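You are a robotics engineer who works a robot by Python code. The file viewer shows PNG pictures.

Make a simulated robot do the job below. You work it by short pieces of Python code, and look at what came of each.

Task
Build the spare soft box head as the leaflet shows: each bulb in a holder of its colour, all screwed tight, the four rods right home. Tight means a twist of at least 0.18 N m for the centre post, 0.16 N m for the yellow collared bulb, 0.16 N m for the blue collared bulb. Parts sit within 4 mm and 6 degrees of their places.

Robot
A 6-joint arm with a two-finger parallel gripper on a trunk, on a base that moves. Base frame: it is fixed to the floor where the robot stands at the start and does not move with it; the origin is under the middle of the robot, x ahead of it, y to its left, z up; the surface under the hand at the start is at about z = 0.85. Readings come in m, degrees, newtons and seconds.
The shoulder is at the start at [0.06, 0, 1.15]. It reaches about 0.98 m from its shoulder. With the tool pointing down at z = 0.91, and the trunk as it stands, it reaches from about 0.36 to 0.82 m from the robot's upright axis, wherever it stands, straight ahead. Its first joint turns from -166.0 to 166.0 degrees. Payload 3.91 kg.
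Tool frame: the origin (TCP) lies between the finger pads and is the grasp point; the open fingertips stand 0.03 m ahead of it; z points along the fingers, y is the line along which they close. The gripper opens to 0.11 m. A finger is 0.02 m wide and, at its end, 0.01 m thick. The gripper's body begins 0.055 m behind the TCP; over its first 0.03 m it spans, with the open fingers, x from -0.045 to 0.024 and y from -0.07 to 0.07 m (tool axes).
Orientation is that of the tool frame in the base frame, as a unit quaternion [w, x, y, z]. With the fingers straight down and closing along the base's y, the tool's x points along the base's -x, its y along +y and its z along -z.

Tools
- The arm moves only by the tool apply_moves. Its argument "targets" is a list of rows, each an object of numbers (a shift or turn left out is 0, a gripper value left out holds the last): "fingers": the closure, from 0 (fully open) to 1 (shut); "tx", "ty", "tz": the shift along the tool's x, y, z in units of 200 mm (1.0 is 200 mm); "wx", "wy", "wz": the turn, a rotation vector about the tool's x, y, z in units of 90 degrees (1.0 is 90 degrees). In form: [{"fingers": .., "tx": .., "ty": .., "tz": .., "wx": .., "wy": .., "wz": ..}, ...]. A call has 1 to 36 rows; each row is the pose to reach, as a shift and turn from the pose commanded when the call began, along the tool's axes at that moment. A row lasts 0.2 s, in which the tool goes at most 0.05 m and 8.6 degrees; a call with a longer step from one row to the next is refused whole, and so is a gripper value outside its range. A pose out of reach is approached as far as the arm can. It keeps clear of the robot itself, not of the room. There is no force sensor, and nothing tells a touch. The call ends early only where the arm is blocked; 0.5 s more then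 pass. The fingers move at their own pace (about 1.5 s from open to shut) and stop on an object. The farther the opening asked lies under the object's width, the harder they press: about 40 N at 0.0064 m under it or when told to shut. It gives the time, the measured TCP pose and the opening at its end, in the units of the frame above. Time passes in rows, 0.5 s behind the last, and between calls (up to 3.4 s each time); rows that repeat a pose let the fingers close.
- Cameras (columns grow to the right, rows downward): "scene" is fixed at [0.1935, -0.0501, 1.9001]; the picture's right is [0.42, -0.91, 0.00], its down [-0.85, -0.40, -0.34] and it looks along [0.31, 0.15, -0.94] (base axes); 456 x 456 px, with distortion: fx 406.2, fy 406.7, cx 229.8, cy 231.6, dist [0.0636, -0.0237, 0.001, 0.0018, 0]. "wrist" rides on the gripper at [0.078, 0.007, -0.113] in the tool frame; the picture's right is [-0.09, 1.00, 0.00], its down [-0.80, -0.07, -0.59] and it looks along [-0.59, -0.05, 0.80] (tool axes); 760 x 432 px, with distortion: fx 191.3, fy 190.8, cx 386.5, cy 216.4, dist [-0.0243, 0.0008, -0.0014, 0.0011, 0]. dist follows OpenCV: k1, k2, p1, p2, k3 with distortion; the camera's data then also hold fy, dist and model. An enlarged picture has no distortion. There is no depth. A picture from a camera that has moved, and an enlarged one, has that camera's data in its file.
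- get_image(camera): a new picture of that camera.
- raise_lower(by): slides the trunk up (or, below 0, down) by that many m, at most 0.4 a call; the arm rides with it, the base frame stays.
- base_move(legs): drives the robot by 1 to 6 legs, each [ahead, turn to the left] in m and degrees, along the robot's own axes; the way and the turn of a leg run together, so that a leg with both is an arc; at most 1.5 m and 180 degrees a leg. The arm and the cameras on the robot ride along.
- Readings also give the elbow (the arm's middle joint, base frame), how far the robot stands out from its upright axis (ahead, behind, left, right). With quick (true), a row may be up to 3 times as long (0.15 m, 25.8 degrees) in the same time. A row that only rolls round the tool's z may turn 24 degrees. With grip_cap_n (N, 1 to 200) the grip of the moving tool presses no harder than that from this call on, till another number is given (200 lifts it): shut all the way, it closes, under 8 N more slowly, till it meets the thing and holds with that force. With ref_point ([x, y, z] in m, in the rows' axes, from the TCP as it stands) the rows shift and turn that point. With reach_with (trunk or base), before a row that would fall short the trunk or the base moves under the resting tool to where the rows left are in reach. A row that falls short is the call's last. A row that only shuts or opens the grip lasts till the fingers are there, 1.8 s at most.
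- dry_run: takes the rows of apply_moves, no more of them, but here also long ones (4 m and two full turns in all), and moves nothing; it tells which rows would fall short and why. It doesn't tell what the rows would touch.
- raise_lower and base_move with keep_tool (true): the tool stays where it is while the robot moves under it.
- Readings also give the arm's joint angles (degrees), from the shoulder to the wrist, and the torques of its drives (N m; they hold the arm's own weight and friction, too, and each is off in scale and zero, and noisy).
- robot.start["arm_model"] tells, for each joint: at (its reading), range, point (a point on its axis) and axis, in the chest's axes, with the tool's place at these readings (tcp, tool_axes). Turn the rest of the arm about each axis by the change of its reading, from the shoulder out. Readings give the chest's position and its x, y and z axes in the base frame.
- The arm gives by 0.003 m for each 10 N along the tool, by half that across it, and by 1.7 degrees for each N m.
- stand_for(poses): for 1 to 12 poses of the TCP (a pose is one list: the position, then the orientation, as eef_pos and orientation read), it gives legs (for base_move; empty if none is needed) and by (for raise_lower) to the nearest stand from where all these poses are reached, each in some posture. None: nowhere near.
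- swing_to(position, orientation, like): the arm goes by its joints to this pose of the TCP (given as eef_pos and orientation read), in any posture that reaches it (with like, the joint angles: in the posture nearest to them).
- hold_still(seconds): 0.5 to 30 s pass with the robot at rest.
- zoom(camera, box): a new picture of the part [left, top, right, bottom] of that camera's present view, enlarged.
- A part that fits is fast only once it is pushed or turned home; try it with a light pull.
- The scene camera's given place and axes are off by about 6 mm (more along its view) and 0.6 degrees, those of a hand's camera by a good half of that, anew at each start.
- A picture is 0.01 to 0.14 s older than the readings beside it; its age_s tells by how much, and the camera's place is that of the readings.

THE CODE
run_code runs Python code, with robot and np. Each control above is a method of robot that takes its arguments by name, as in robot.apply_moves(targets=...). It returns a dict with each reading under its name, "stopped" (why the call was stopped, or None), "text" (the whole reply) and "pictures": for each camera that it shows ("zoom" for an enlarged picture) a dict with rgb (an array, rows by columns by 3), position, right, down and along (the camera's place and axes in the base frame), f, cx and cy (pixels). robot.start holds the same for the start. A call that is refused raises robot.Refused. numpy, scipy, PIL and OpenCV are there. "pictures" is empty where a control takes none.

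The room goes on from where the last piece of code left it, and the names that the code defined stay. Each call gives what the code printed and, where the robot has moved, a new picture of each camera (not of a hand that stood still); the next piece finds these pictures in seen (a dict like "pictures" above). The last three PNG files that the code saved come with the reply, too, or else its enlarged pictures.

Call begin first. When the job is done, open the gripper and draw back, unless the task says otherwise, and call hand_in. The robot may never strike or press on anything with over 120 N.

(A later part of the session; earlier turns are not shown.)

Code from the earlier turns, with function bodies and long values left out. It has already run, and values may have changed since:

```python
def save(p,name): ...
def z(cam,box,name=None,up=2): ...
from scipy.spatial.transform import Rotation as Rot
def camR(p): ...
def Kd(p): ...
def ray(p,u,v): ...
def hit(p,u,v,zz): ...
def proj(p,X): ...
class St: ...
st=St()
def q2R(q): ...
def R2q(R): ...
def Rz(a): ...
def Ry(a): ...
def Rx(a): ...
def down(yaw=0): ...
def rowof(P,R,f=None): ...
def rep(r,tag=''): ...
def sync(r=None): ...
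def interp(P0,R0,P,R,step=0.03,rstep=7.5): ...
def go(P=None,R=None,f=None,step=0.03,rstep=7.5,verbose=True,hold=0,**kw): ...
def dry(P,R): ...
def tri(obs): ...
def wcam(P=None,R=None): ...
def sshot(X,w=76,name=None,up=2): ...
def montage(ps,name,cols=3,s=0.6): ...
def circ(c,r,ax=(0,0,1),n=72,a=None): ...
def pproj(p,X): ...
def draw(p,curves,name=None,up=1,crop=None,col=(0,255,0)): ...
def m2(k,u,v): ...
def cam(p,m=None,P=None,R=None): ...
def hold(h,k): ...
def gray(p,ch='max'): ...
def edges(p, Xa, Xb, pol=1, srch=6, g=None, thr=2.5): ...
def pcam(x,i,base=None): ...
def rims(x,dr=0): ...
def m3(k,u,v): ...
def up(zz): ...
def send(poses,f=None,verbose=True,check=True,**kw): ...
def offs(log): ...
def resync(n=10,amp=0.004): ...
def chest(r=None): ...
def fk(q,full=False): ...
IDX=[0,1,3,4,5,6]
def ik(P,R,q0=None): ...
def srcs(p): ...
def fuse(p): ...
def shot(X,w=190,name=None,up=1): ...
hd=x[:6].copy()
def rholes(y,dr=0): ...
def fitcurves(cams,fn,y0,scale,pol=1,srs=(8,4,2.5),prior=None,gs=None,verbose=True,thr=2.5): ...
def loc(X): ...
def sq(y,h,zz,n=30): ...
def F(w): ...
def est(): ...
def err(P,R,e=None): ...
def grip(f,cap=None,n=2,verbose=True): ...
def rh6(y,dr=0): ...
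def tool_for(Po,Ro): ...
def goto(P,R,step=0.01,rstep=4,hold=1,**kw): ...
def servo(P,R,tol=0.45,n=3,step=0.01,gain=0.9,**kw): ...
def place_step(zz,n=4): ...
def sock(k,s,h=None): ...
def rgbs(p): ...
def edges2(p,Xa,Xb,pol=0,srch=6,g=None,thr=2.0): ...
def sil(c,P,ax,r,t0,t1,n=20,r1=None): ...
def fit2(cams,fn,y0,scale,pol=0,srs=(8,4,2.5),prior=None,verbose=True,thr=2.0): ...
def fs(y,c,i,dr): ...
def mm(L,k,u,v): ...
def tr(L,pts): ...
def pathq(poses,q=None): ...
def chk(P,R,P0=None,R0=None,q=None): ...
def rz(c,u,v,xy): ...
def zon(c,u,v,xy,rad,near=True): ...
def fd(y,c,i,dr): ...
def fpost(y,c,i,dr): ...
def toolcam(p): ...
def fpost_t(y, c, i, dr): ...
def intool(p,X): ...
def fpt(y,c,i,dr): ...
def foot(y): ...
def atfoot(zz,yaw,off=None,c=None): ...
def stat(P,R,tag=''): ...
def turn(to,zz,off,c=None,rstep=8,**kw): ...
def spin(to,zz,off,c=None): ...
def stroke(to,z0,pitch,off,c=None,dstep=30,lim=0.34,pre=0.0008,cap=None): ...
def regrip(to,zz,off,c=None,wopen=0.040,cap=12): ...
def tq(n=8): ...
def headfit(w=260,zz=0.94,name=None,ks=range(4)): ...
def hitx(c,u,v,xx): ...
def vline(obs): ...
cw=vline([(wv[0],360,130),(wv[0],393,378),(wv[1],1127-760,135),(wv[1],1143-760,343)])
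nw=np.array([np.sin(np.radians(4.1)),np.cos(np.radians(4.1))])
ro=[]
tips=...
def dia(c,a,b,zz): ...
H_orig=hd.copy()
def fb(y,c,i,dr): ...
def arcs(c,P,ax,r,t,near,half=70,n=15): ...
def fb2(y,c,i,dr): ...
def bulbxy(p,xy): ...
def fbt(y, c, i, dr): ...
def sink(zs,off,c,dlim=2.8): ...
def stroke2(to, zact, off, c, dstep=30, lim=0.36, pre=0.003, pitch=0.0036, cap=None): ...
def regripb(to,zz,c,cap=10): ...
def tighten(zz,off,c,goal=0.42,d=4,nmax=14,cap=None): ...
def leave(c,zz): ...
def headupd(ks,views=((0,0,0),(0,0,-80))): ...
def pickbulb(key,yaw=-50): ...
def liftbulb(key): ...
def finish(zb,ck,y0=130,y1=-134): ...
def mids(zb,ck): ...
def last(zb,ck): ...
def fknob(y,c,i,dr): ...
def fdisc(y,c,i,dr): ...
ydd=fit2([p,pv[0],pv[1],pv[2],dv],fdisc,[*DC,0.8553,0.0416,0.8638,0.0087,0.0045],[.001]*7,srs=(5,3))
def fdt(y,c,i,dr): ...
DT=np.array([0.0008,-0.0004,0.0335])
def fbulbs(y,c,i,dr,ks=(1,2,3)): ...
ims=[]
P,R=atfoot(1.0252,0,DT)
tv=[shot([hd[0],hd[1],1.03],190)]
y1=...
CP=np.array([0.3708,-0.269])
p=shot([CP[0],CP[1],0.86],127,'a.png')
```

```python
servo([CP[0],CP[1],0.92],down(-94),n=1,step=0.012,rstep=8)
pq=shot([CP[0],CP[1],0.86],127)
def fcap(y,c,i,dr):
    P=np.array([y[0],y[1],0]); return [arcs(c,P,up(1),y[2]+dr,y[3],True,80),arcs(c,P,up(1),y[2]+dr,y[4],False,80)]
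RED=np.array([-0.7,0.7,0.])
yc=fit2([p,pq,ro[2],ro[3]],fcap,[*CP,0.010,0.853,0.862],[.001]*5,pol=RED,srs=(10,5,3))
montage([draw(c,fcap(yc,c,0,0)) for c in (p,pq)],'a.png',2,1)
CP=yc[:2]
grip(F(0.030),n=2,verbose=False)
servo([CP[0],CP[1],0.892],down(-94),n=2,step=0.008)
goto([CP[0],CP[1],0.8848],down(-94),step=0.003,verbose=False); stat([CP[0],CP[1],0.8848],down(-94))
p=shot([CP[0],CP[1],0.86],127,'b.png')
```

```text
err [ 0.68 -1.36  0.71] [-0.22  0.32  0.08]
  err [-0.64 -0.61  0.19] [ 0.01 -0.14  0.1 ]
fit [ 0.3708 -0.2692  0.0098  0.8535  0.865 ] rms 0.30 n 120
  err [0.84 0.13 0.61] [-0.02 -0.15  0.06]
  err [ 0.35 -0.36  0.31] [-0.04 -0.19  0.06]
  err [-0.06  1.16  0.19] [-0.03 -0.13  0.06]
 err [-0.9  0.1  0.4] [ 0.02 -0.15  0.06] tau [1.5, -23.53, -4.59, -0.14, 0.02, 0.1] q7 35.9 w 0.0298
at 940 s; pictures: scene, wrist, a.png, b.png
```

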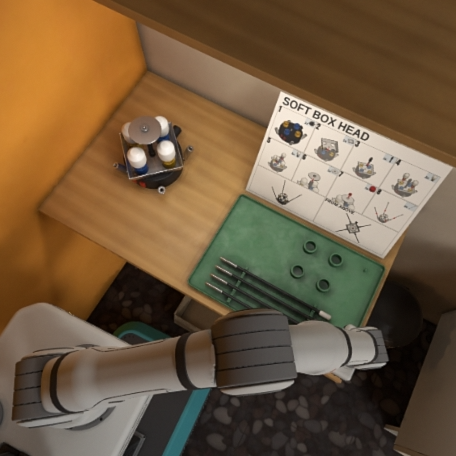

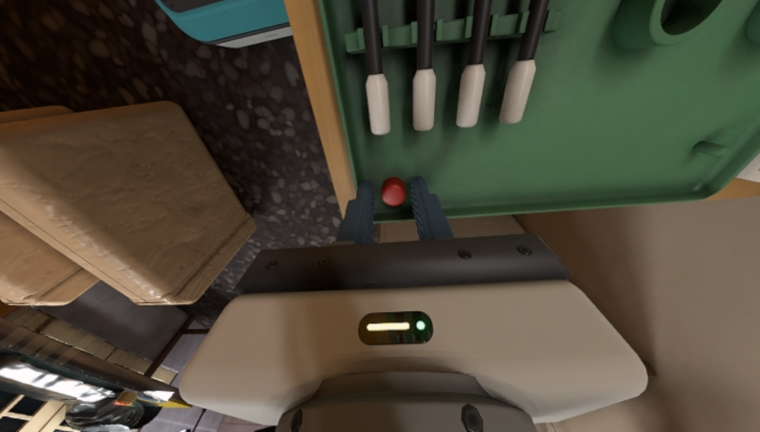

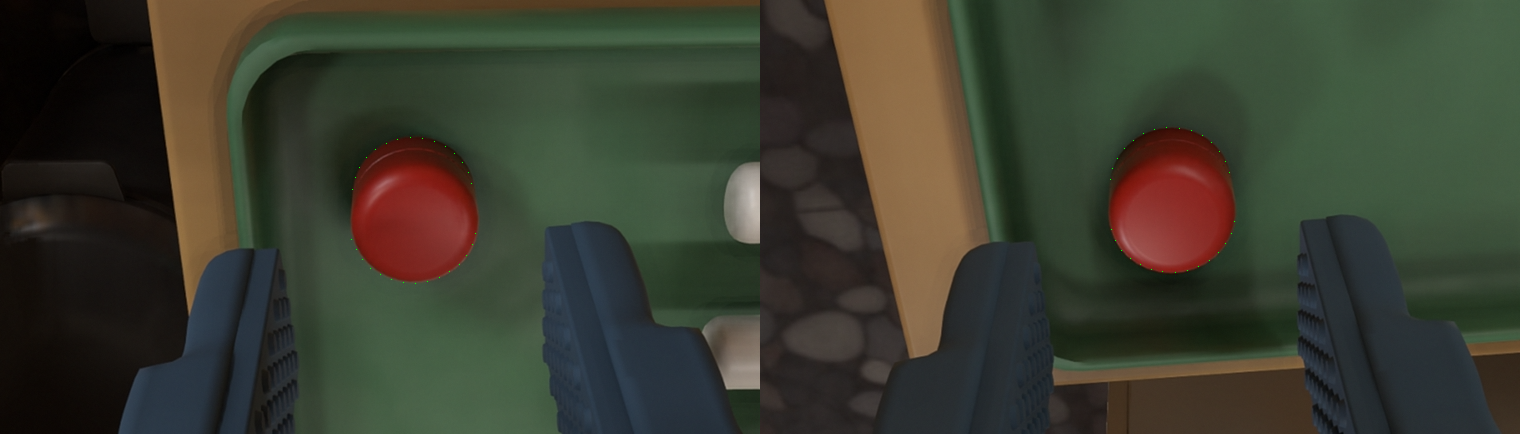

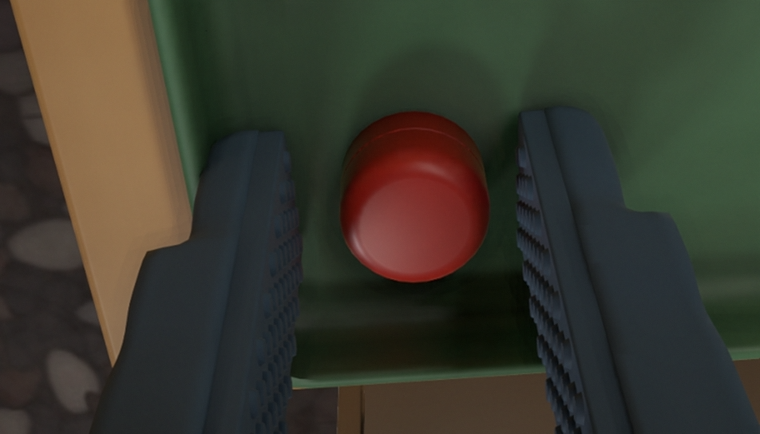

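```python
goto([CP[0]+0.0005,CP[1],0.8862],down(-94),step=0.003,verbose=False); stat([CP[0],CP[1],0.8862],down(-94))
grip(F(0.024),cap=30,n=1,verbose=False); grip(1.0,cap=30,n=3)
p1=shot(st.P+st.R[:,2]*0.028,127); off=intool(p1,[*CP,0.853]); print(off)
go(st.P+[0,0,0.02],step=0.005,hold=1,verbose=False)
go(st.P+[0,0,0.08],step=0.015,hold=1)
p2=shot(st.P+st.R[:,2]*0.028,127)
def fct(y,c,i,dr):
    P=np.array(y[:3]); return [arcs(c,P,up(1),yc[2]+dr,-0.0005,True,65),arcs(c,P,up(1),yc[2]+dr,-0.012,False,60)]
yct=fit2([toolcam(p2)],fct,[off[0],0,off[2]],[.001]*3,pol=RED,srs=(10,5,3),prior=[.002,.002,.0003])
draw(toolcam(p2),fct(yct,toolcam(p2),0,0),'a.png');
```

```text
err [-0.7 -0.  -0.4] [-0.01 -0.18  0.09] tau [0.42, -25.01, -5.48, -0.07, -0.05, 0.14] q7 35.9 w 0.0299
 t=942.9 P [ 0.3687 -0.2707  0.8874] dP mm [-1.6 -2.7  1.3] dR [-0.16 -0.49  0.24] w 0.0189 
   q [57.3, 50.1, 0.0, 95.7, 0.3, 34.1, 35.8] tau [-0.08, -24.29, 0.36, -5.62, -0.01, -0.14, 0.19] 
[0.001  0.0011 0.0343]
 t=945.9 P [ 0.3701 -0.2713  0.9879] dP mm [-0.2 -3.3  1.8] dR [-0.16 -0.49  0.24] w 0.0189 
   q [57.3, 40.0, 0.0, 95.9, 0.2, 44.0, 35.8] tau [0.03, -22.39, 0.38, -6.85, 0.04, -0.19, 0.13] 
fit [ 0.0004 -0.      0.0342] rms 0.40 n 33
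at 946 s; pictures: scene, wrist, a.png
```

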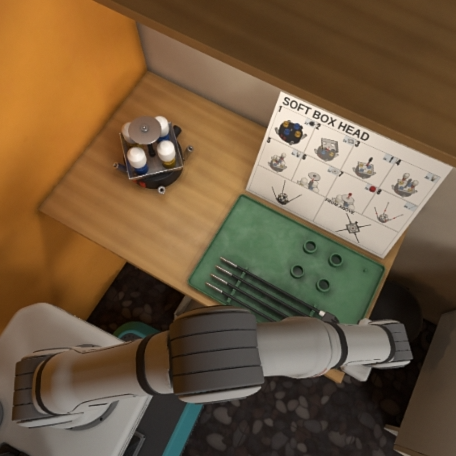

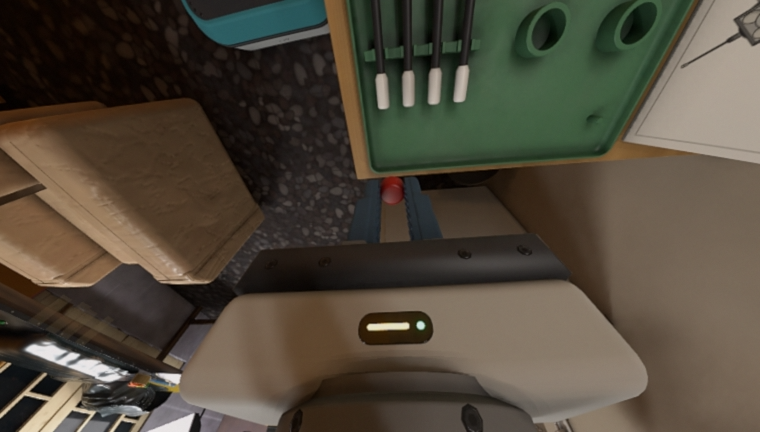

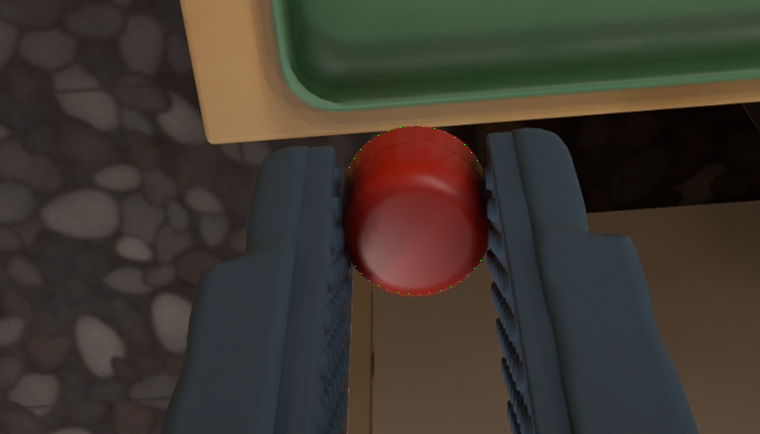

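```python
CT=np.array([0.0005,0,0.0342])
go([0.50,-0.05,1.10],down(-40),verbose=False,step=0.025)
go([0.62,0.34,1.11],down(0),verbose=False,step=0.025)
st.bP[:]=0; st.bR[:]=0; st.yaw=0
go([hd[0],hd[1],1.11],down(0),step=0.01,hold=2,verbose=False)
p=shot([hd[0],hd[1],1.04],127); draw(p,[circ([hd[0],hd[1],1.0406],0.003,n=16),circ([hd[0],hd[1],1.0361],0.0087,n=30)],'c.png')
servo(*atfoot(1.044,0,CT),n=3,step=0.004)
p=shot([hd[0],hd[1],1.04],160); draw(p,[circ([y1[0],y1[1],y1[2]],0.0416,n=90)],'a.png'); sshot([hd[0],hd[1],1.04],40,'b.png',1);
```

```text
err [-1.22 -1.45 -1.9 ] [-0.12  0.18  0.14]
  err [-0.48  0.26 -0.16] [-0.14  0.13  0.15]
at 957 s; pictures: scene, wrist, c.png, a.png, b.png
```

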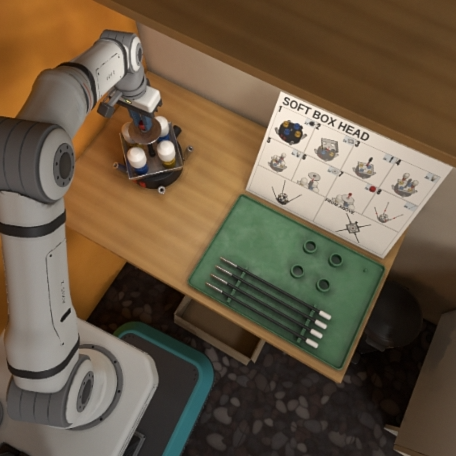

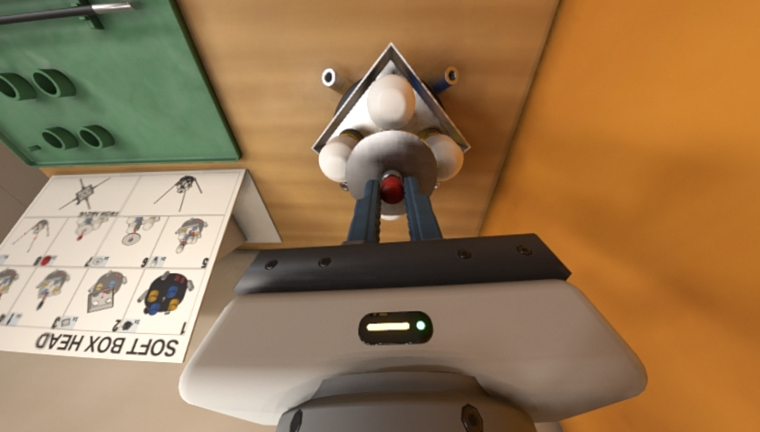

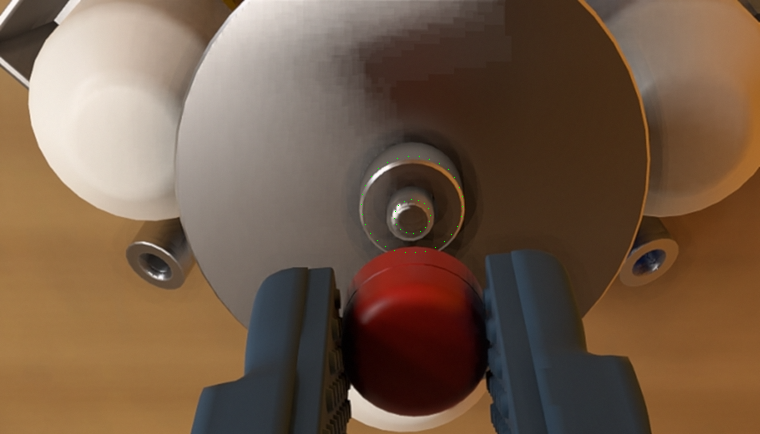

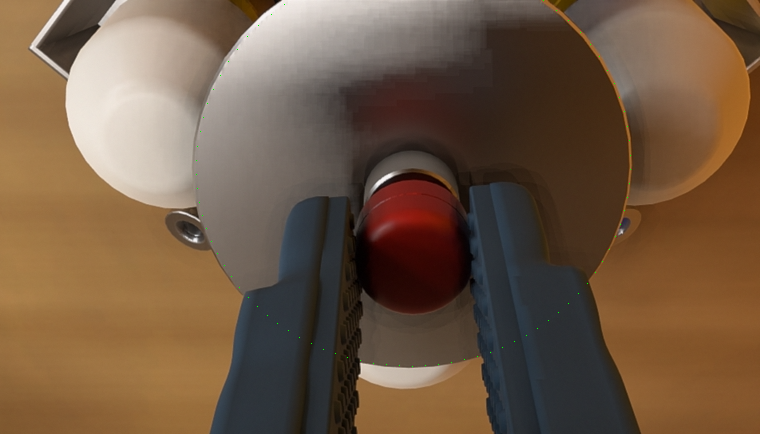

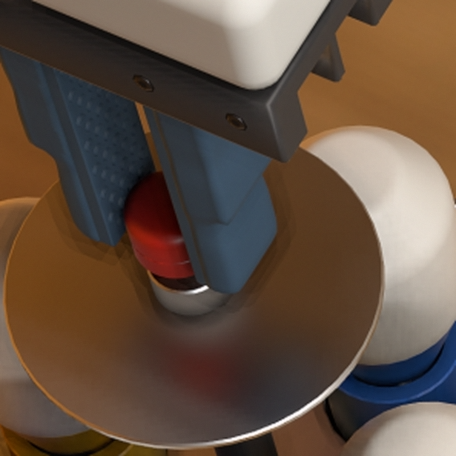

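```python
cs=hd[:2]+[0.0003,-0.0003]
t0=st.last['joint torques']; base=-31.3
for zz in [1.042,1.0405,1.039,1.0375,1.036,1.0345,1.033]:
    P,R=atfoot(zz,0,CT,cs); goto(P,R,step=0.002,verbose=False); e,w,t=stat(P,R,'%.4f'%zz); print('     z %.1f  F~%.1f'%(zz*1000+e[2],(t[1]+t[3]-base)/0.93))
    if t[1]+t[3]-base>9: break
p=shot([hd[0],hd[1],1.04],127,'a.png'); sshot([hd[0],hd[1],1.04],40,'b.png',1);
```

```text
1.0420 err [-1.9  0.6 -0.4] [-0.11  0.19  0.2 ] tau [0.1, -23.07, -7.89, 0.02, -0.13, 0.17] q7 16.6 w 0.0189
     z 1041.6  F~0.4
1.0405 err [-0.7  0.7 -0.3] [-0.13  0.14  0.17] tau [0.25, -23.58, -7.74, 0.02, -0.13, 0.16] q7 16.6 w 0.0189
     z 1040.2  F~-0.0
1.0390 err [-0.7  0.7  1.1] [-0.13  0.14  0.17] tau [0.3, -22.97, -8.08, 0.0, -0.15, 0.17] q7 16.6 w 0.0189
     z 1040.1  F~0.3
1.0375 err [-0.1  0.3  0.7] [-0.13  0.1   0.14] tau [0.3, -22.83, -7.67, 0.01, -0.15, 0.14] q7 16.6 w 0.0189
     z 1038.2  F~0.9
1.0360 err [-0.6  0.2  0.2] [-0.13  0.01  0.18] tau [-0.19, -22.42, -7.22, 0.08, -0.1, 0.14] q7 16.6 w 0.0189
     z 1036.2  F~1.8
1.0345 err [-0.7  0.6  1.7] [-0.22 -0.01  0.16] tau [-1.21, -20.32, -6.32, 0.4, -0.27, 0.16] q7 16.8 w 0.0189
     z 1036.2  F~5.0
1.0330 err [-0.6  0.6  3.2] [-0.17 -0.1   0.09] tau [-1.62, -19.05, -5.57, 0.46, -0.15, 0.2] q7 16.8 w 0.0189
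     z 1036.2  F~7.2
at 961 s; pictures: scene, wrist, a.png, b.png
```

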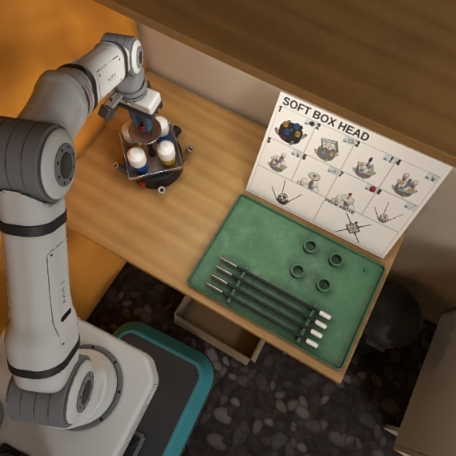

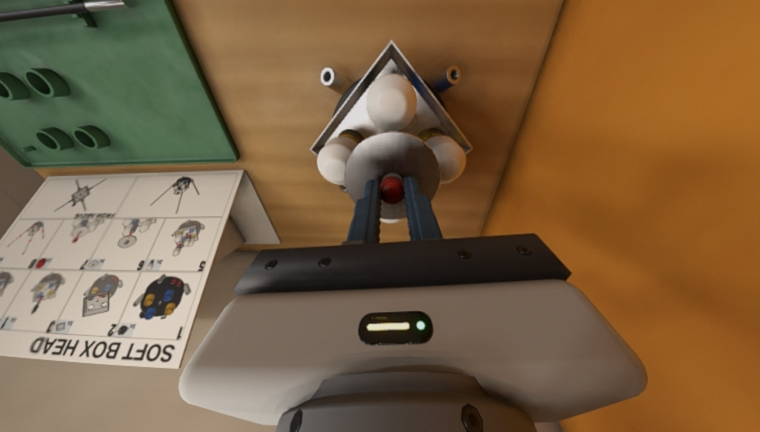

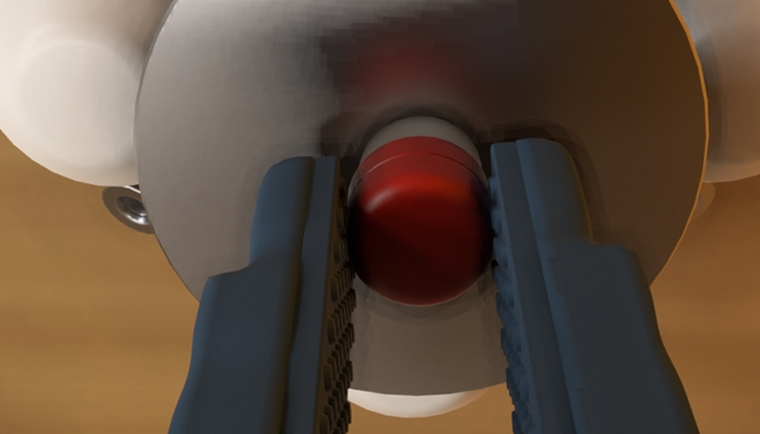

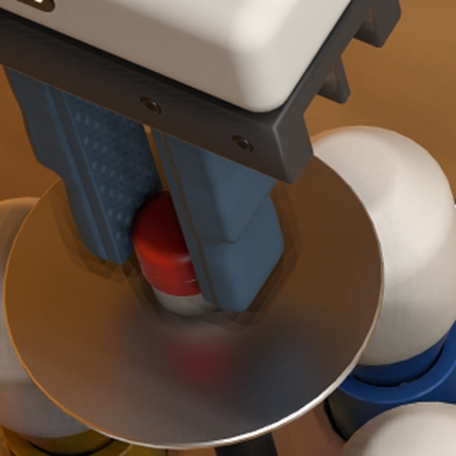

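```python
def zf(zz):
    P,R=atfoot(zz,0,CT,cs); goto(P,R,step=0.002,verbose=False); e,w=err(P,R); t=st.last['joint torques']
    print('cmd %.1f z %.1f  F~%.1f'%(zz*1000,zz*1000+e[2],(t[1]+t[3]-base)/0.93),np.round(e[:2],1),t); return zz+e[2]/1000,(t[1]+t[3]-base)/0.93
for zz in [1.0315,1.030,1.0285]:
    a_,f_=zf(zz)
    if f_>16: break
p=shot([hd[0],hd[1],1.04],127,'a.png')
for zz in [1.032,1.035,1.0365,1.0375,1.0385]:
    a_,f_=zf(zz)
    if f_<-3.5: break
p=shot([hd[0],hd[1],1.04],127,'b.png'); sshot([hd[0],hd[1],1.04],40,'c.png',1);
```

```text
cmd 1031.5 z 1036.4  F~7.9 [-0.2  0.5] [-2.03, -17.93, 0.35, -6.05, 0.44, -0.66, 0.14]
cmd 1030.0 z 1035.7  F~10.8 [-0.5  0.6] [-1.26, -16.94, 0.51, -4.31, 0.54, -0.2, 0.11]
cmd 1028.5 z 1035.8  F~14.6 [-0.4  0.4] [-1.31, -14.61, 0.56, -3.12, 0.5, -0.43, 0.15]
cmd 1032.0 z 1036.2  F~8.6 [-0.4  0.3] [0.17, -18.52, 0.15, -4.76, 0.07, -0.41, 0.1]
cmd 1035.0 z 1036.2  F~2.6 [-0.5  0.7] [-1.53, -22.02, 0.35, -6.87, 0.42, -0.23, 0.14]
cmd 1036.5 z 1036.7  F~-1.5 [-0.   0.4] [-1.58, -24.5, 0.31, -8.2, 0.56, 0.02, 0.16]
cmd 1037.5 z 1036.5  F~-2.8 [-0.9  0.3] [-1.43, -25.08, 0.27, -8.85, 0.6, 0.03, 0.13]
cmd 1038.5 z 1036.6  F~-2.5 [-0.9  0.4] [-1.29, -25.09, 0.19, -8.49, 0.57, -0.08, 0.12]
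at 965 s; pictures: scene, wrist, a.png, b.png, c.png
```

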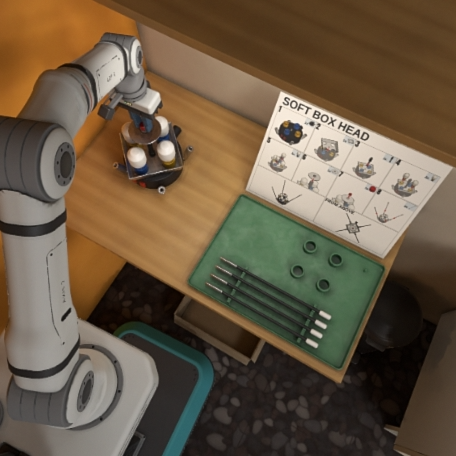

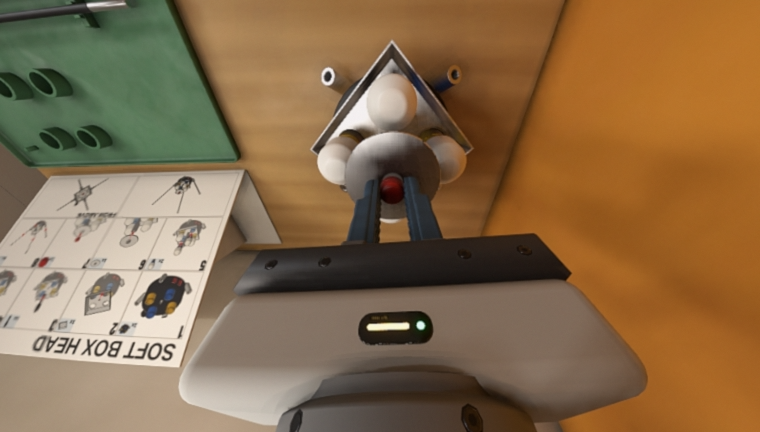

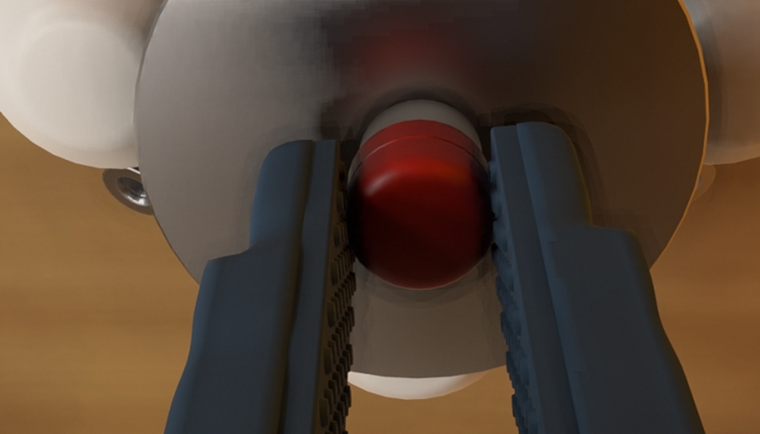

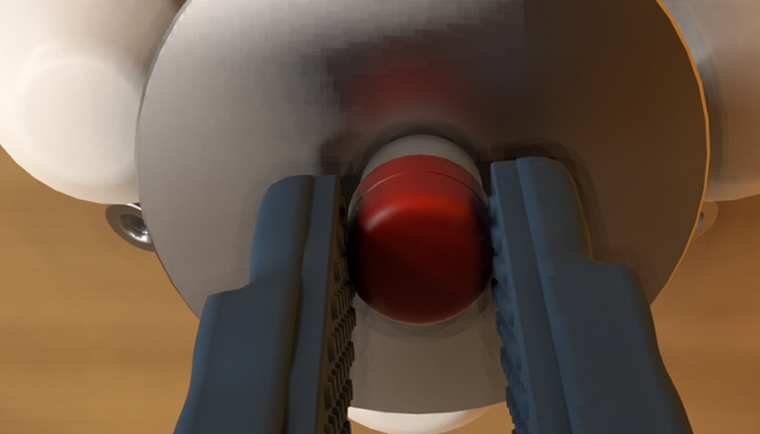

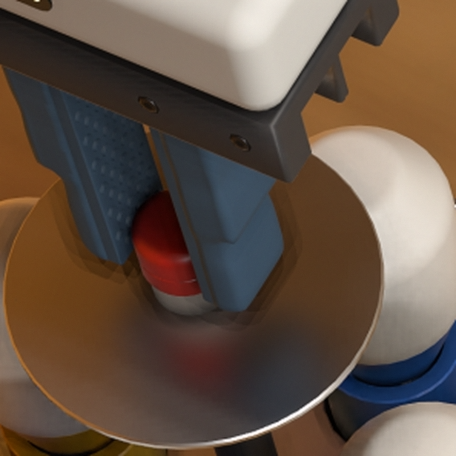

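```python
cs=cs+[-0.0003,0.0005]
for zz in [1.0392,1.040]:
    a_,f_=zf(zz)
    if f_<-5: break
p=shot([hd[0],hd[1],1.04],127,'a.png')
for zz in [1.036,1.033,1.031,1.0295]:
    a_,f_=zf(zz)
zf(1.0355);
```

```text
cmd 1039.2 z 1036.6  F~-4.8 [-0.6 -0.1] [-1.56, -26.22, 0.32, -9.5, 0.47, -0.1, 0.12]
cmd 1040.0 z 1037.0  F~-7.2 [-0.7 -0.1] [-1.38, -27.81, 0.13, -10.2, 0.53, -0.02, 0.07]
cmd 1036.0 z 1036.7  F~1.6 [-0.5  0.3] [-2.55, -23.06, 0.33, -6.77, 0.89, 0.33, 0.18]
cmd 1033.0 z 1036.8  F~6.4 [-0.2  0. ] [-1.49, -19.2, 0.57, -6.19, 0.72, -0.11, 0.18]
cmd 1031.0 z 1036.4  F~8.7 [ 0.1 -0.2] [-0.35, -18.1, 0.36, -5.11, 0.35, -0.36, 0.17]
cmd 1029.5 z 1036.1  F~11.9 [-0.1 -0.2] [-0.45, -16.64, 0.46, -3.63, 0.17, -0.33, 0.15]
cmd 1035.5 z 1036.6  F~0.4 [-0.4 -0. ] [-1.48, -23.26, 0.47, -7.71, 0.6, -0.29, 0.12]
at 970 s; pictures: scene, wrist, a.png
```

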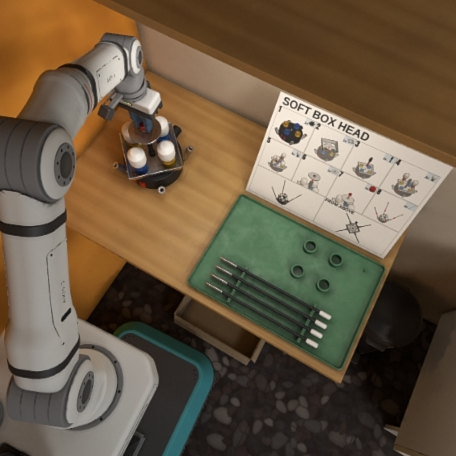

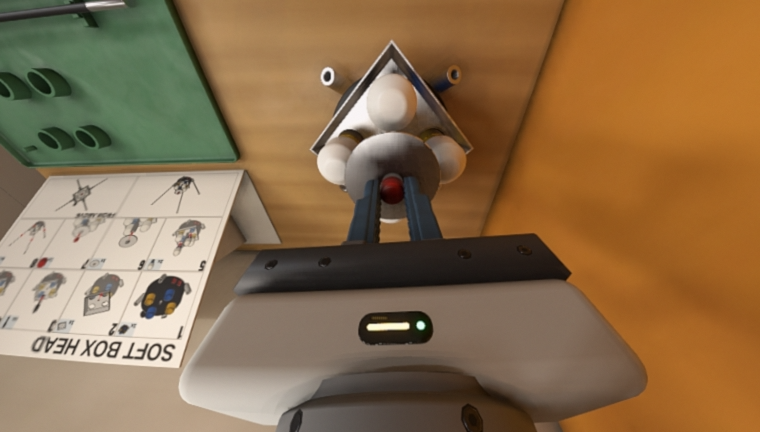

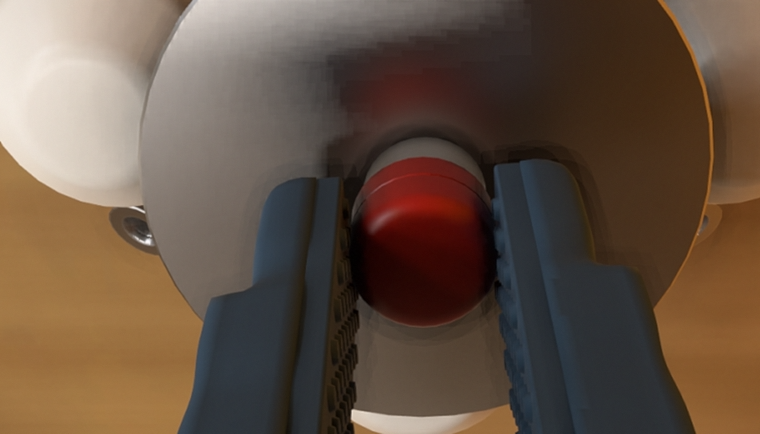

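```python
grip(F(0.034),cap=200,n=3,verbose=False)
go(st.P+[0,0,0.045],step=0.008,hold=2); st.bP[:]=0; st.bR[:]=0
tv=[]
for yaw in (0,-90,0,90,170):
    go([hd[0],hd[1],1.11],down(yaw),rstep=8,hold=2,verbose=False); 
    tv.append(shot(np.array([hd[0],hd[1],0.90])+st.R[:,0]*0.04,220))
SK=[0.1082,0.8983,30,0.0098]
kv=[(1,2),(0,1),(1,2),(2,3),(3,0)]
def fsk(y,c,i,dr):
    h=np.r_[y[:2],hd[2],y[2],hd[4:]]; o=[]
    for k in kv[i]:
        P,ax=sock(k,SK,h); o+=[circ(P-ax*0.0004,SK[3]+dr,ax,36)]
    return o
ysk=fit2(tv,fsk,[hd[0],hd[1],hd[3]],[.001,.001,1],srs=(5,3,2))
montage([draw(tv[i],fsk(ysk,tv[i],i,0)) for i in (0,1,3,4)],'a.png',2,1); print(hd)
go(R=down(80),rstep=20,verbose=False); go([0.58,0.25,1.11],down(40),verbose=False)
sshot([hd[0],hd[1],0.95],90,'b.png');
```

```text
t=972.6 P [0.6494 0.3879 1.1161] dP mm [ 0.2 -0.9  0.4] dR [-0.3   0.1   0.19] w 0.0338 
   q [-17.4, 35.2, 0.0, 81.7, -0.3, 63.0, 16.9] tau [-0.2, -22.83, 0.72, -8.27, 0.0, 0.0, 0.21] 
fit [ 0.648   0.3875 -4.3084] rms 0.35 n 350
[ 0.648   0.3878  0.9353 -3.8714  0.0548  0.0135]
at 988 s; pictures: scene, wrist, a.png, b.png
```

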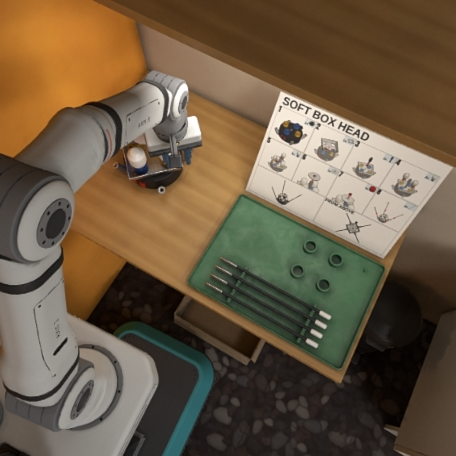

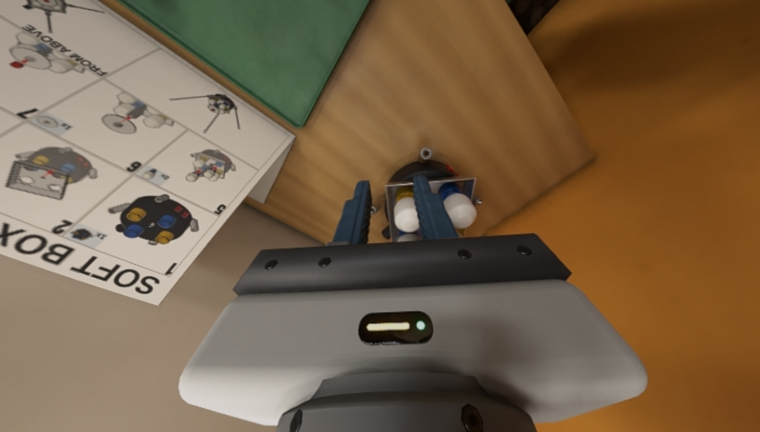

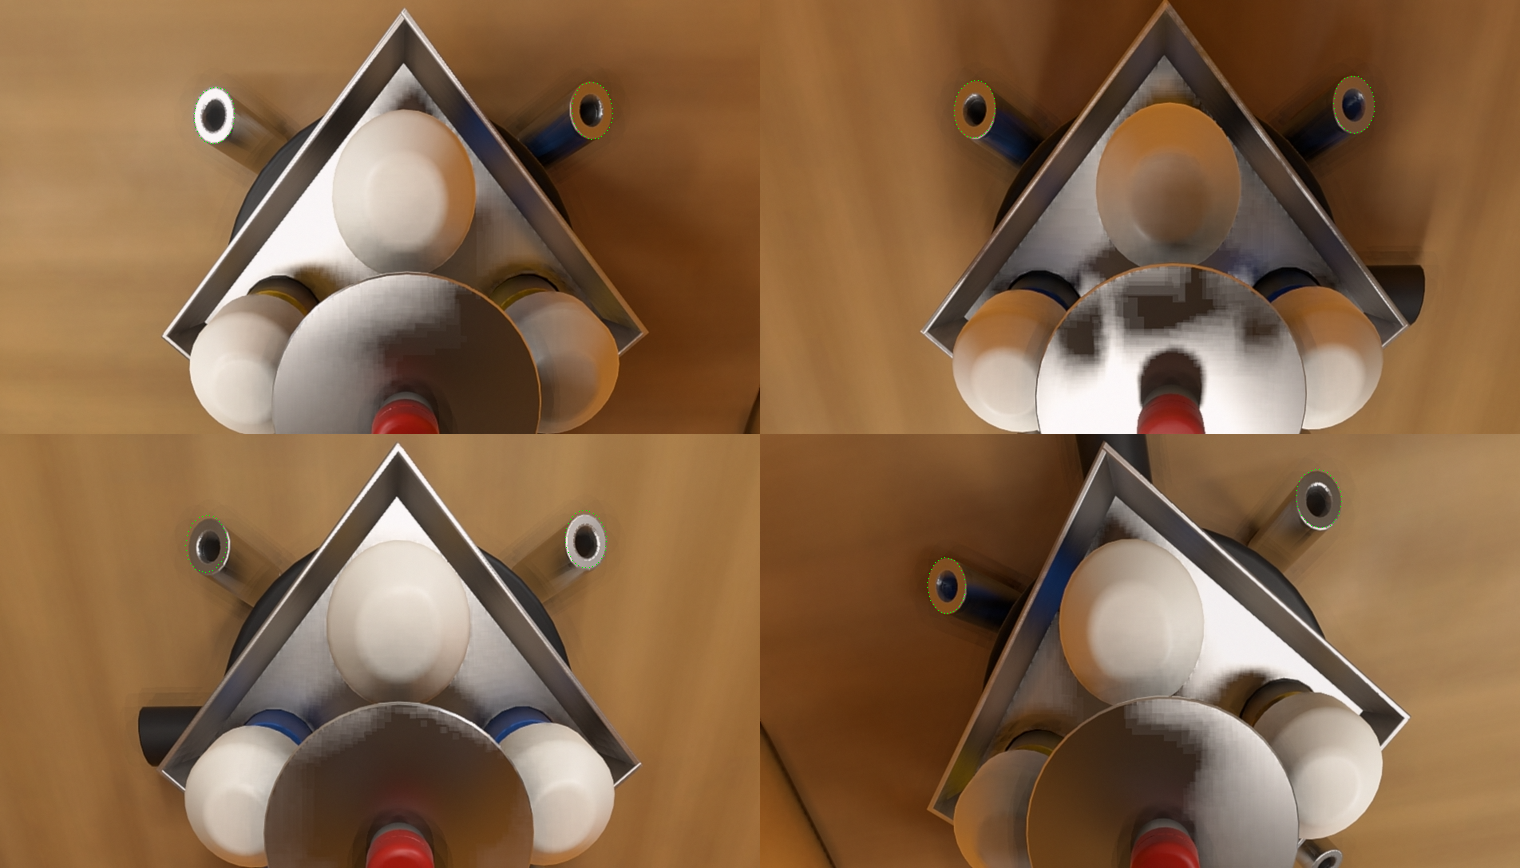

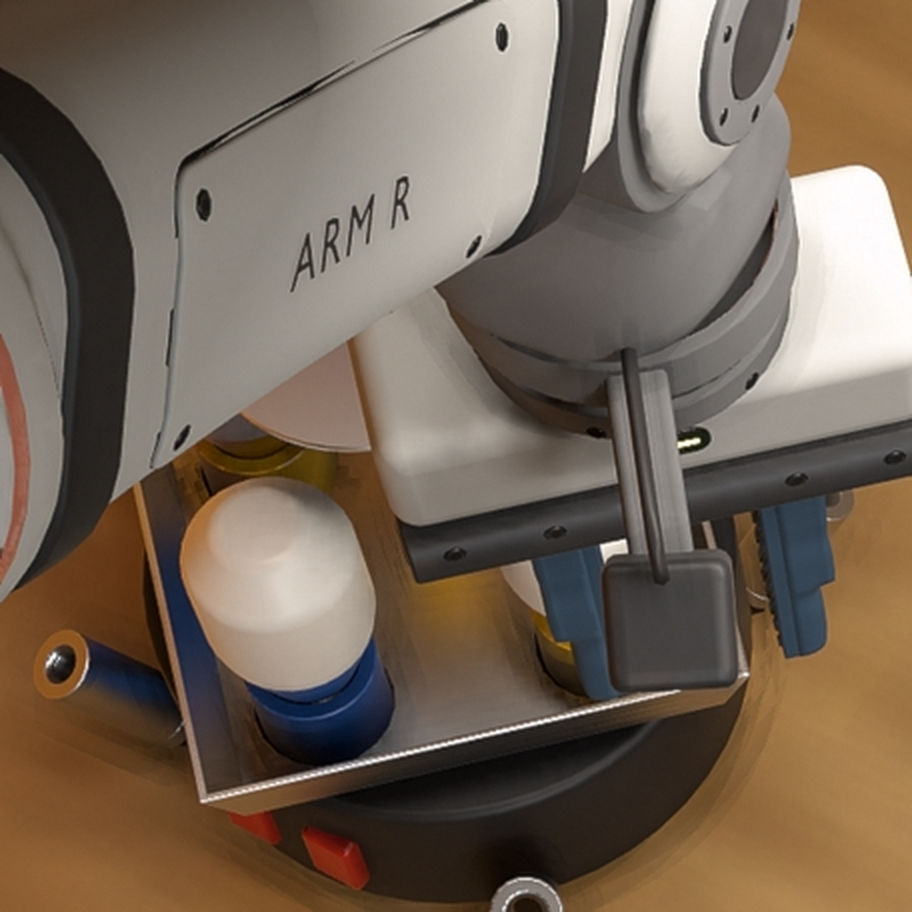

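```python
hd[:2]=ysk[:2]; hd[3]=ysk[2]
nx_=np.array([nw[1],-nw[0]])
st.rods=[]
def dseg(X,a,b):
    t=np.clip((X-a)@(b-a)/((b-a)@(b-a)),0,1); return np.linalg.norm(X-a-np.outer(t,b-a),axis=1)
def dcyl(X,c,r,z0,z1):
    dr=np.linalg.norm(X[:,:2]-c,axis=1)-r; dz=np.maximum(z0-X[:,2],X[:,2]-z1); return np.where((dr>0)&(dz>0),np.hypot(dr,dz),np.maximum(dr,dz))
def dbox(L,h):
    q=np.abs(L)-h; return np.linalg.norm(np.maximum(q,0),axis=1)+np.minimum(q.max(1),0)
def env(X):
    xp=X[:,:2]@nx_; yp_=X[:,:2]@nw; D={}
    D['wall']=nw@H_orig[:2]+0.174-yp_; D['back']=nx_@cw[0]-xp
    D['shelf']=dbox(np.c_[xp-0.765,X[:,2]-1.44],np.array([0.2,0.035]))
    D['table']=dbox(np.c_[xp-0.63,X[:,2]-0.80],np.array([0.3,0.053]))
    a=np.array([0.665,0.85]);b=np.array([0.825,1.12]); d2=dseg(np.c_[xp,X[:,2]],a,b); d2=np.minimum(d2,dseg(np.c_[xp,X[:,2]],b,np.array([0.85,0.85])))
    D['leaflet']=np.hypot(d2,np.maximum(yp_-0.19,0))
    D['base']=dcyl(X,hd[:2],0.082,0.85,0.909)
    D['refl']=dbox((X-[hd[0],hd[1],0.922])@Rz(hd[3]+45),np.array([0.074,0.074,0.013]))
    D['bulb']=np.min([dcyl(X,hold(hd,k)[:2],0.023,0.9,0.998) for k in range(4)],0)
    D['disc']=np.minimum(dcyl(X,hd[:2],0.042,1.02,1.028),dcyl(X,hd[:2],0.011,1.0,1.05))
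    D['stands']=dbox(np.c_[xp-0.572,yp_+0.107,X[:,2]-0.86],np.array([0.058,0.058,0.014]))
    if st.rods: D['rods']=np.min([dseg(X,sock(k,SK)[0],sock(k,SK)[0]+sock(k,SK)[1]*0.28)-0.006 for k in st.rods],0)
    return D
GP=[([x,y,z_],0.004,'body') for x in (-0.041,0.02) for y in np.linspace(-0.066,0.066,7) for z_ in (-0.059,-0.085,-0.105)]
GP+=[([0,y,z_],0.011,'finger') for y in (-0.012,0.012) for z_ in np.linspace(-0.05,0.021,6)]
GP+=[([0.088,0.005,-0.122],0.028,'cam'),([0.06,0.005,-0.135],0.015,'cam'),([0,0,-0.13],0.05,'wrist'),([0,0,-0.17],0.05,'wrist'),([0,0,-0.205],0.062,'wrist')]
ANG=41; SG=0.145
def rodtool(ang=ANG,s=SG):
    d=np.array([np.sin(np.radians(ang)),0,np.cos(np.radians(ang))]); g=np.array([0,0,0.022]); return g+d*s,d
st.tip,st.d=rodtool()
def clearance(poses,rod=True,q=None,show=True):
    q=np.array(st.last['joint angles'] if q is None else q,float); best={}; Q=[]
    for i,(P,R) in enumerate(poses):
        q,e=ik(P,R,q); Q.append(np.r_[q[IDX],e]); pts=fk(q,True)[2]
        X=[P+R@np.array(g[0]) for g in GP]; rad=[g[1] for g in GP]; nm=[g[2] for g in GP]
        for t in np.linspace(0,1,6): X.append(pts[5]+(pts[3]-pts[5])*t); rad.append(0.055+0.02*t); nm.append('forearm')
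        if rod:
            for t in np.linspace(0,0.32,17): X.append(P+R@(st.tip-st.d*t)); rad.append(0.004 if t<0.28 else 0.006); nm.append('rod')
        D=env(np.array(X))
        for k,d in D.items():
            d=d-np.array(rad); j=d.argmin()
            if k not in best or d[j]<best[k][0]: best[k]=(d[j],nm[j],i)
    Q=np.array(Q)
    if show:
        print('  '+'; '.join('%s %.0f(%s@%d)'%(k,v[0]*1000,v[1],v[2]) for k,v in best.items() if v[0]<0.06))
        print('  qmin',np.round(Q.min(0)),'qmax',np.round(Q.max(0)),'maxstep',np.round(np.abs(np.diff(Q[:,:6],axis=0)).max(0)) if len(Q)>1 else '')
    return q,best
def chain(W,P0=None,R0=None,step=0.025,rstep=5):
    P0=st.P if P0 is None else P0; R0=st.R if R0 is None else R0; L=[]
    for P,R in W: L+=interp(P0,R0,np.array(P,float),R,step,rstep); P0,R0=np.array(P,float),R
    return L
def rodpose(tip,d,yhint):
    # tool pose that puts the held rod's tip at tip, along d, with the tool's y nearest yhint
    d=np.array(d)/np.linalg.norm(d); y=np.array(yhint)-d*(d@yhint); y/=np.linalg.norm(y); A=np.c_[d,y,np.cross(d,y)]
    yt=np.array([0,1.,0])-st.d*st.d[1]; yt/=np.linalg.norm(yt); Bm=np.c_[st.d,yt,np.cross(st.d,yt)]
    R=A@Bm.T; return np.array(tip)-R@st.tip,R
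def hang(tip,psi,tilt=30):
    e=np.array([np.cos(np.radians(psi)),np.sin(np.radians(psi)),0]); ax=e*np.sin(np.radians(tilt))+up(np.cos(np.radians(tilt)))
    return rodpose(tip,-ax,np.cross(up(1),e))
def atsock(k,out):
    P,ax=sock(k,SK); return hang(P+ax*out,hd[3]+45+90*k)
RODS=[np.array([0.3916+0.0257*i*0.9977,0.0975-0.0257*i*0.0675,0.8697]) for i in range(4)]; RPSI=86.2-180
def atrod(i,dz=0): return hang(RODS[i]+up(dz),RPSI,90)
print([np.round((a-b)*1000,1) for a,b in zip(RODS,tips)])
Pk,Rk=atrod(3); print(Pk,Rk)
W=[([0.48,0.05,1.06],down(-94)),(Pk-Rk[:,2]*0.06+up(0.06),Rk),(Pk-Rk[:,2]*0.04,Rk),(Pk,Rk)]
qk,_=clearance(chain(W),rod=False); print(qk)
for i in range(3): print(i,ik(*atrod(i),qk))
for k in range(4):
    q0=np.array([-17,36,0,82,0,60,17-((hd[3]+45+90*k+180)%360-180)]); print('socket',k)
    clearance([atsock(k,o) for o in (0.03,0.01,-0.02,-0.045)],q=q0)
```

```text
[array([-0. ,  0. , -0.6]), array([-0.2,  0.1,  1. ]), array([ 0.3,  0.3, -2.2]), array([-0.1,  0.6, -0.9])]
[ 0.4578 -0.069   0.8841] [[ 0.0435  0.9978  0.05  ]
 [ 0.6546 -0.0663  0.7531]
 [ 0.7547  0.     -0.6561]]
  shelf 30(forearm@0); table 6(finger@41); stands 14(body@41)
  qmin [ -4.  19.  86.  -0.  42. -32.   0.] qmax [ 51.  59. 118.  34.  84.  73.   0.] maxstep [4. 4. 5. 7. 6. 9.]
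[48.183  59.3939  0.     90.7752 34.0563 72.3163 21.6693]
0 (array([ 54.0969,  55.4571,   0.    , 101.8369,  30.9378,  67.7155,  15.2537]), np.float64(4.946116980296221e-06))
1 (array([52.0017, 56.6276,  0.    , 98.4211, 32.1066, 69.1869, 17.2911]), np.float64(3.4890548753551762e-06))
2 (array([50.0326, 57.9359,  0.    , 94.7404, 33.1415, 70.7174, 19.4298]), np.float64(1.8554049864844704e-06))
socket 0
  wall 5(body@0); table 2(rod@3); base -0(rod@3); refl 31(rod@3); bulb 47(rod@3); disc 40(cam@3)
  qmin [-22.  59.  33.   4.  56. -23.   0.] qmax [-21.  65.  55.   5.  72. -20.   0.] maxstep [0. 3. 9. 0. 6. 1.]
socket 1
  wall 4(rod@0); table 2(rod@3); base -0(rod@3); refl 31(rod@3); bulb 47(rod@3); disc 40(cam@3)
  qmin [ -32.   32.   95.   13.   49. -113.    0.] qmax [ -28.   39.   96.   14.   55. -108.    0.] maxstep [1. 2. 0. 0. 2. 2.]
socket 2
  table 2(rod@3); base -0(rod@3); refl 31(rod@3); bulb 47(rod@3); disc 40(cam@3)
  qmin [-12.  22. 109.  -7.  49. 153.   0.] qmax [-10.  32. 113.  -7.  55. 156.   0.] maxstep [1. 4. 2. 0. 2. 1.]
socket 3
  shelf 17(forearm@0); table 2(rod@3); base -0(rod@3); refl 31(rod@3); bulb 47(rod@3); disc 40(cam@3)
  qmin [ -8.  49.  63. -12.  52.  59.   0.] qmax [ -6.  50.  73. -10.  61.  64.   0.] maxstep [1. 0. 4. 1. 4. 2.]
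at 988 s; pictures: none, as the robot has not moved
```

```python
def hang(tip,psi,tilt=30,roll=0):
    e=np.array([np.cos(np.radians(psi)),np.sin(np.radians(psi)),0]); ax=e*np.sin(np.radians(tilt))+up(np.cos(np.radians(tilt)))
    return rodpose(tip,-ax,Rot.from_rotvec(ax*roll,degrees=True).apply(np.cross(up(1),e)))
def atsock(k,out,roll=0):
    P,ax=sock(k,SK); return hang(P+ax*out,hd[3]+45+90*k,30,roll)
for k,rolls in [(0,(20,35,50)),(1,(-20,-35)),(3,(-20,-35,20))]:
    for ro_ in rolls:
        q0=np.array([-17,36,0,82,0,60,17-((hd[3]+45+90*k+ro_+180)%360-180)]); print('socket',k,ro_,atsock(k,0,ro_)[1][:,2])
        clearance([atsock(k,o,ro_) for o in (0.01,-0.02,-0.045)],q=q0)
```

```text
socket 0 20 [-0.0276  0.2722 -0.9618]
  wall 12(rod@0); back 58(body@0); table 2(rod@2); base -0(rod@2); refl 31(rod@2); bulb 47(rod@2); disc 54(cam@2)
  qmin [-18.  65.  17.  16.  69. -46.   0.] qmax [-18.  74.  44.  17.  86. -40.   0.] maxstep [ 0.  7. 19.  1. 11.  4.]
socket 0 35 [-0.1786  0.3427 -0.9223]
  wall 12(rod@0); back 38(wrist@0); table 2(rod@2); base -0(rod@2); refl 31(rod@2); bulb 47(rod@2)
  qmin [-16.  76.  11.  22.  88. -57.   0.] qmax [-16.  80.  21.  22.  93. -53.  21.] maxstep [ 0.  3. 10.  0.  5.  3.]
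socket 0 50 [-0.3369  0.3731 -0.8645]
  wall 12(rod@0); back 2(wrist@0); table 2(rod@2); base -0(rod@2); refl 31(rod@2); bulb 47(rod@2)
  qmin [-15.  79.  11.  27.  98. -67.  24.] qmax [-14.  82.  11.  28.  98. -65.  47.] maxstep [0. 2. 0. 0. 0. 1.]
socket 1 -20 [ 0.0681  0.265  -0.9618]
  wall 11(rod@0); table 2(rod@2); base -0(rod@2); refl 31(rod@2); bulb 47(rod@2); disc 57(cam@2)
  qmin [ -30.   28.  106.   20.   32. -106.    0.] qmax [ -27.   34.  106.   23.   36. -100.    0.] maxstep [2. 3. 0. 2. 2. 4.]
socket 1 -35 [ 0.2279  0.3121 -0.9223]
  wall 11(rod@0); table 2(rod@2); base -0(rod@2); refl 31(rod@2); bulb 47(rod@2)
  qmin [ -31.   25.  114.   24.   18. -105.    0.] qmax [-28.  31. 114.  34.  22. -92.   0.] maxstep [2. 3. 0. 5. 2. 7.]
socket 3 -20 [-0.0681 -0.265  -0.9618]
  back 59(body@0); shelf 44(forearm@0); table 2(rod@2); base -0(rod@2); refl 31(rod@2); bulb 47(rod@2); disc 57(cam@2)
  qmin [-10.  58.  49. -15.  72.  77.   0.] qmax [ -8.  59.  57. -15.  79.  81.   0.] maxstep [1. 0. 5. 0. 4. 2.]
socket 3 -35 [-0.2279 -0.3121 -0.9223]
  back 38(wrist@0); table 2(rod@2); base -0(rod@2); refl 31(rod@2); bulb 47(rod@2)
  qmin [-10.  67.  25. -16.  89.  86.   0.] qmax [ -8.  71.  40. -16. 100.  90.   0.] maxstep [ 1.  3. 10.  0.  6.  3.]
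socket 3 20 [ 0.2722  0.0276 -0.9618]
  shelf 28(forearm@0); table 2(rod@2); base -0(rod@2); refl 31(rod@2); bulb 47(rod@2); disc 54(cam@2)
  qmin [-5. 44. 77.  1. 36. 34.  0.] qmax [-3. 46. 83.  1. 43. 37.  0.] maxstep [1. 1. 3. 0. 4. 1.]
at 988 s; pictures: none, as the robot has not moved
```

```python
SG=0.13; st.tip,st.d=rodtool(ANG,SG)
def run(L,f=None,hold=2,verbose=True,**kw):
    L=list(L)+[L[-1]]*hold
    while L:
        n=1
        while n<min(len(L),36) and np.degrees(np.linalg.norm(Rot.from_matrix(st.R.T@L[n][1]).as_rotvec()))<165: n+=1
        r=send(L[:n],f,verbose and n==len(L),**kw); L=L[n:]
    return r
def torod(i):
    Pk,Rk=atrod(i)
    L=chain([([0.48,0.05,1.06],down(-94)),(Pk+up(0.10),Rk),(Pk+up(0.03),Rk)])
    clearance(L,rod=False); run(L,f=F(0.015)); st.bP[:]=0; st.bR[:]=0
    servo(Pk+up(0.022),Rk,n=2,step=0.005)
    return shot(Pk+Rk[:,2]*0.02+Rk@st.d*0.05,330)
p=torod(3)
def frod(y,c,i,dr,tip=None):
    # world: y = lateral offset, height, along offset, yaw, radius
    d=np.array([np.cos(np.radians(y[3])),np.sin(np.radians(y[3])),0]); P=tip+y[0]*np.array([d[1],-d[0],0])+up(y[1])+d*y[2]
    return sil(c,P,d,y[4]+dr,-0.003,-0.047)+sil(c,P,d,y[4]+dr,-0.053,-0.10)
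draw(p,frod([0,0,0,86.2,0.004],p,0,0,RODS[3])+[circ(RODS[3],0.004,[0.066,0.998,0],16)],'a.png');
```

```text
shelf 30(forearm@0); table 36(finger@39); stands 44(body@39)
  qmin [ -4.  19.  94.  -0.  42. -32.   0.] qmax [ 47.  55. 118.  35.  78.  73.   0.] maxstep [3. 4. 3. 7. 5. 8.]
 t=996.9 P [ 0.4594 -0.0556  0.9141] dP mm [ 0.6 -1.6 -0. ] dR [-0.03  0.2   0.24] w 0.0147 
   q [47.2, 55.1, 0.0, 94.1, 34.4, 72.8, 22.7] tau [-0.21, -24.61, 0.19, -4.34, 0.41, 0.59, 0.13] 
  err [-0.19 -1.54  0.03] [-0.05  0.21  0.22]
  err [-0.   -0.53 -0.51] [ 0.1  -0.29  0.11]
  err [-0.28  0.62  1.  ] [-0.11  0.17  0.13]
at 999 s; pictures: scene, wrist, a.png
```

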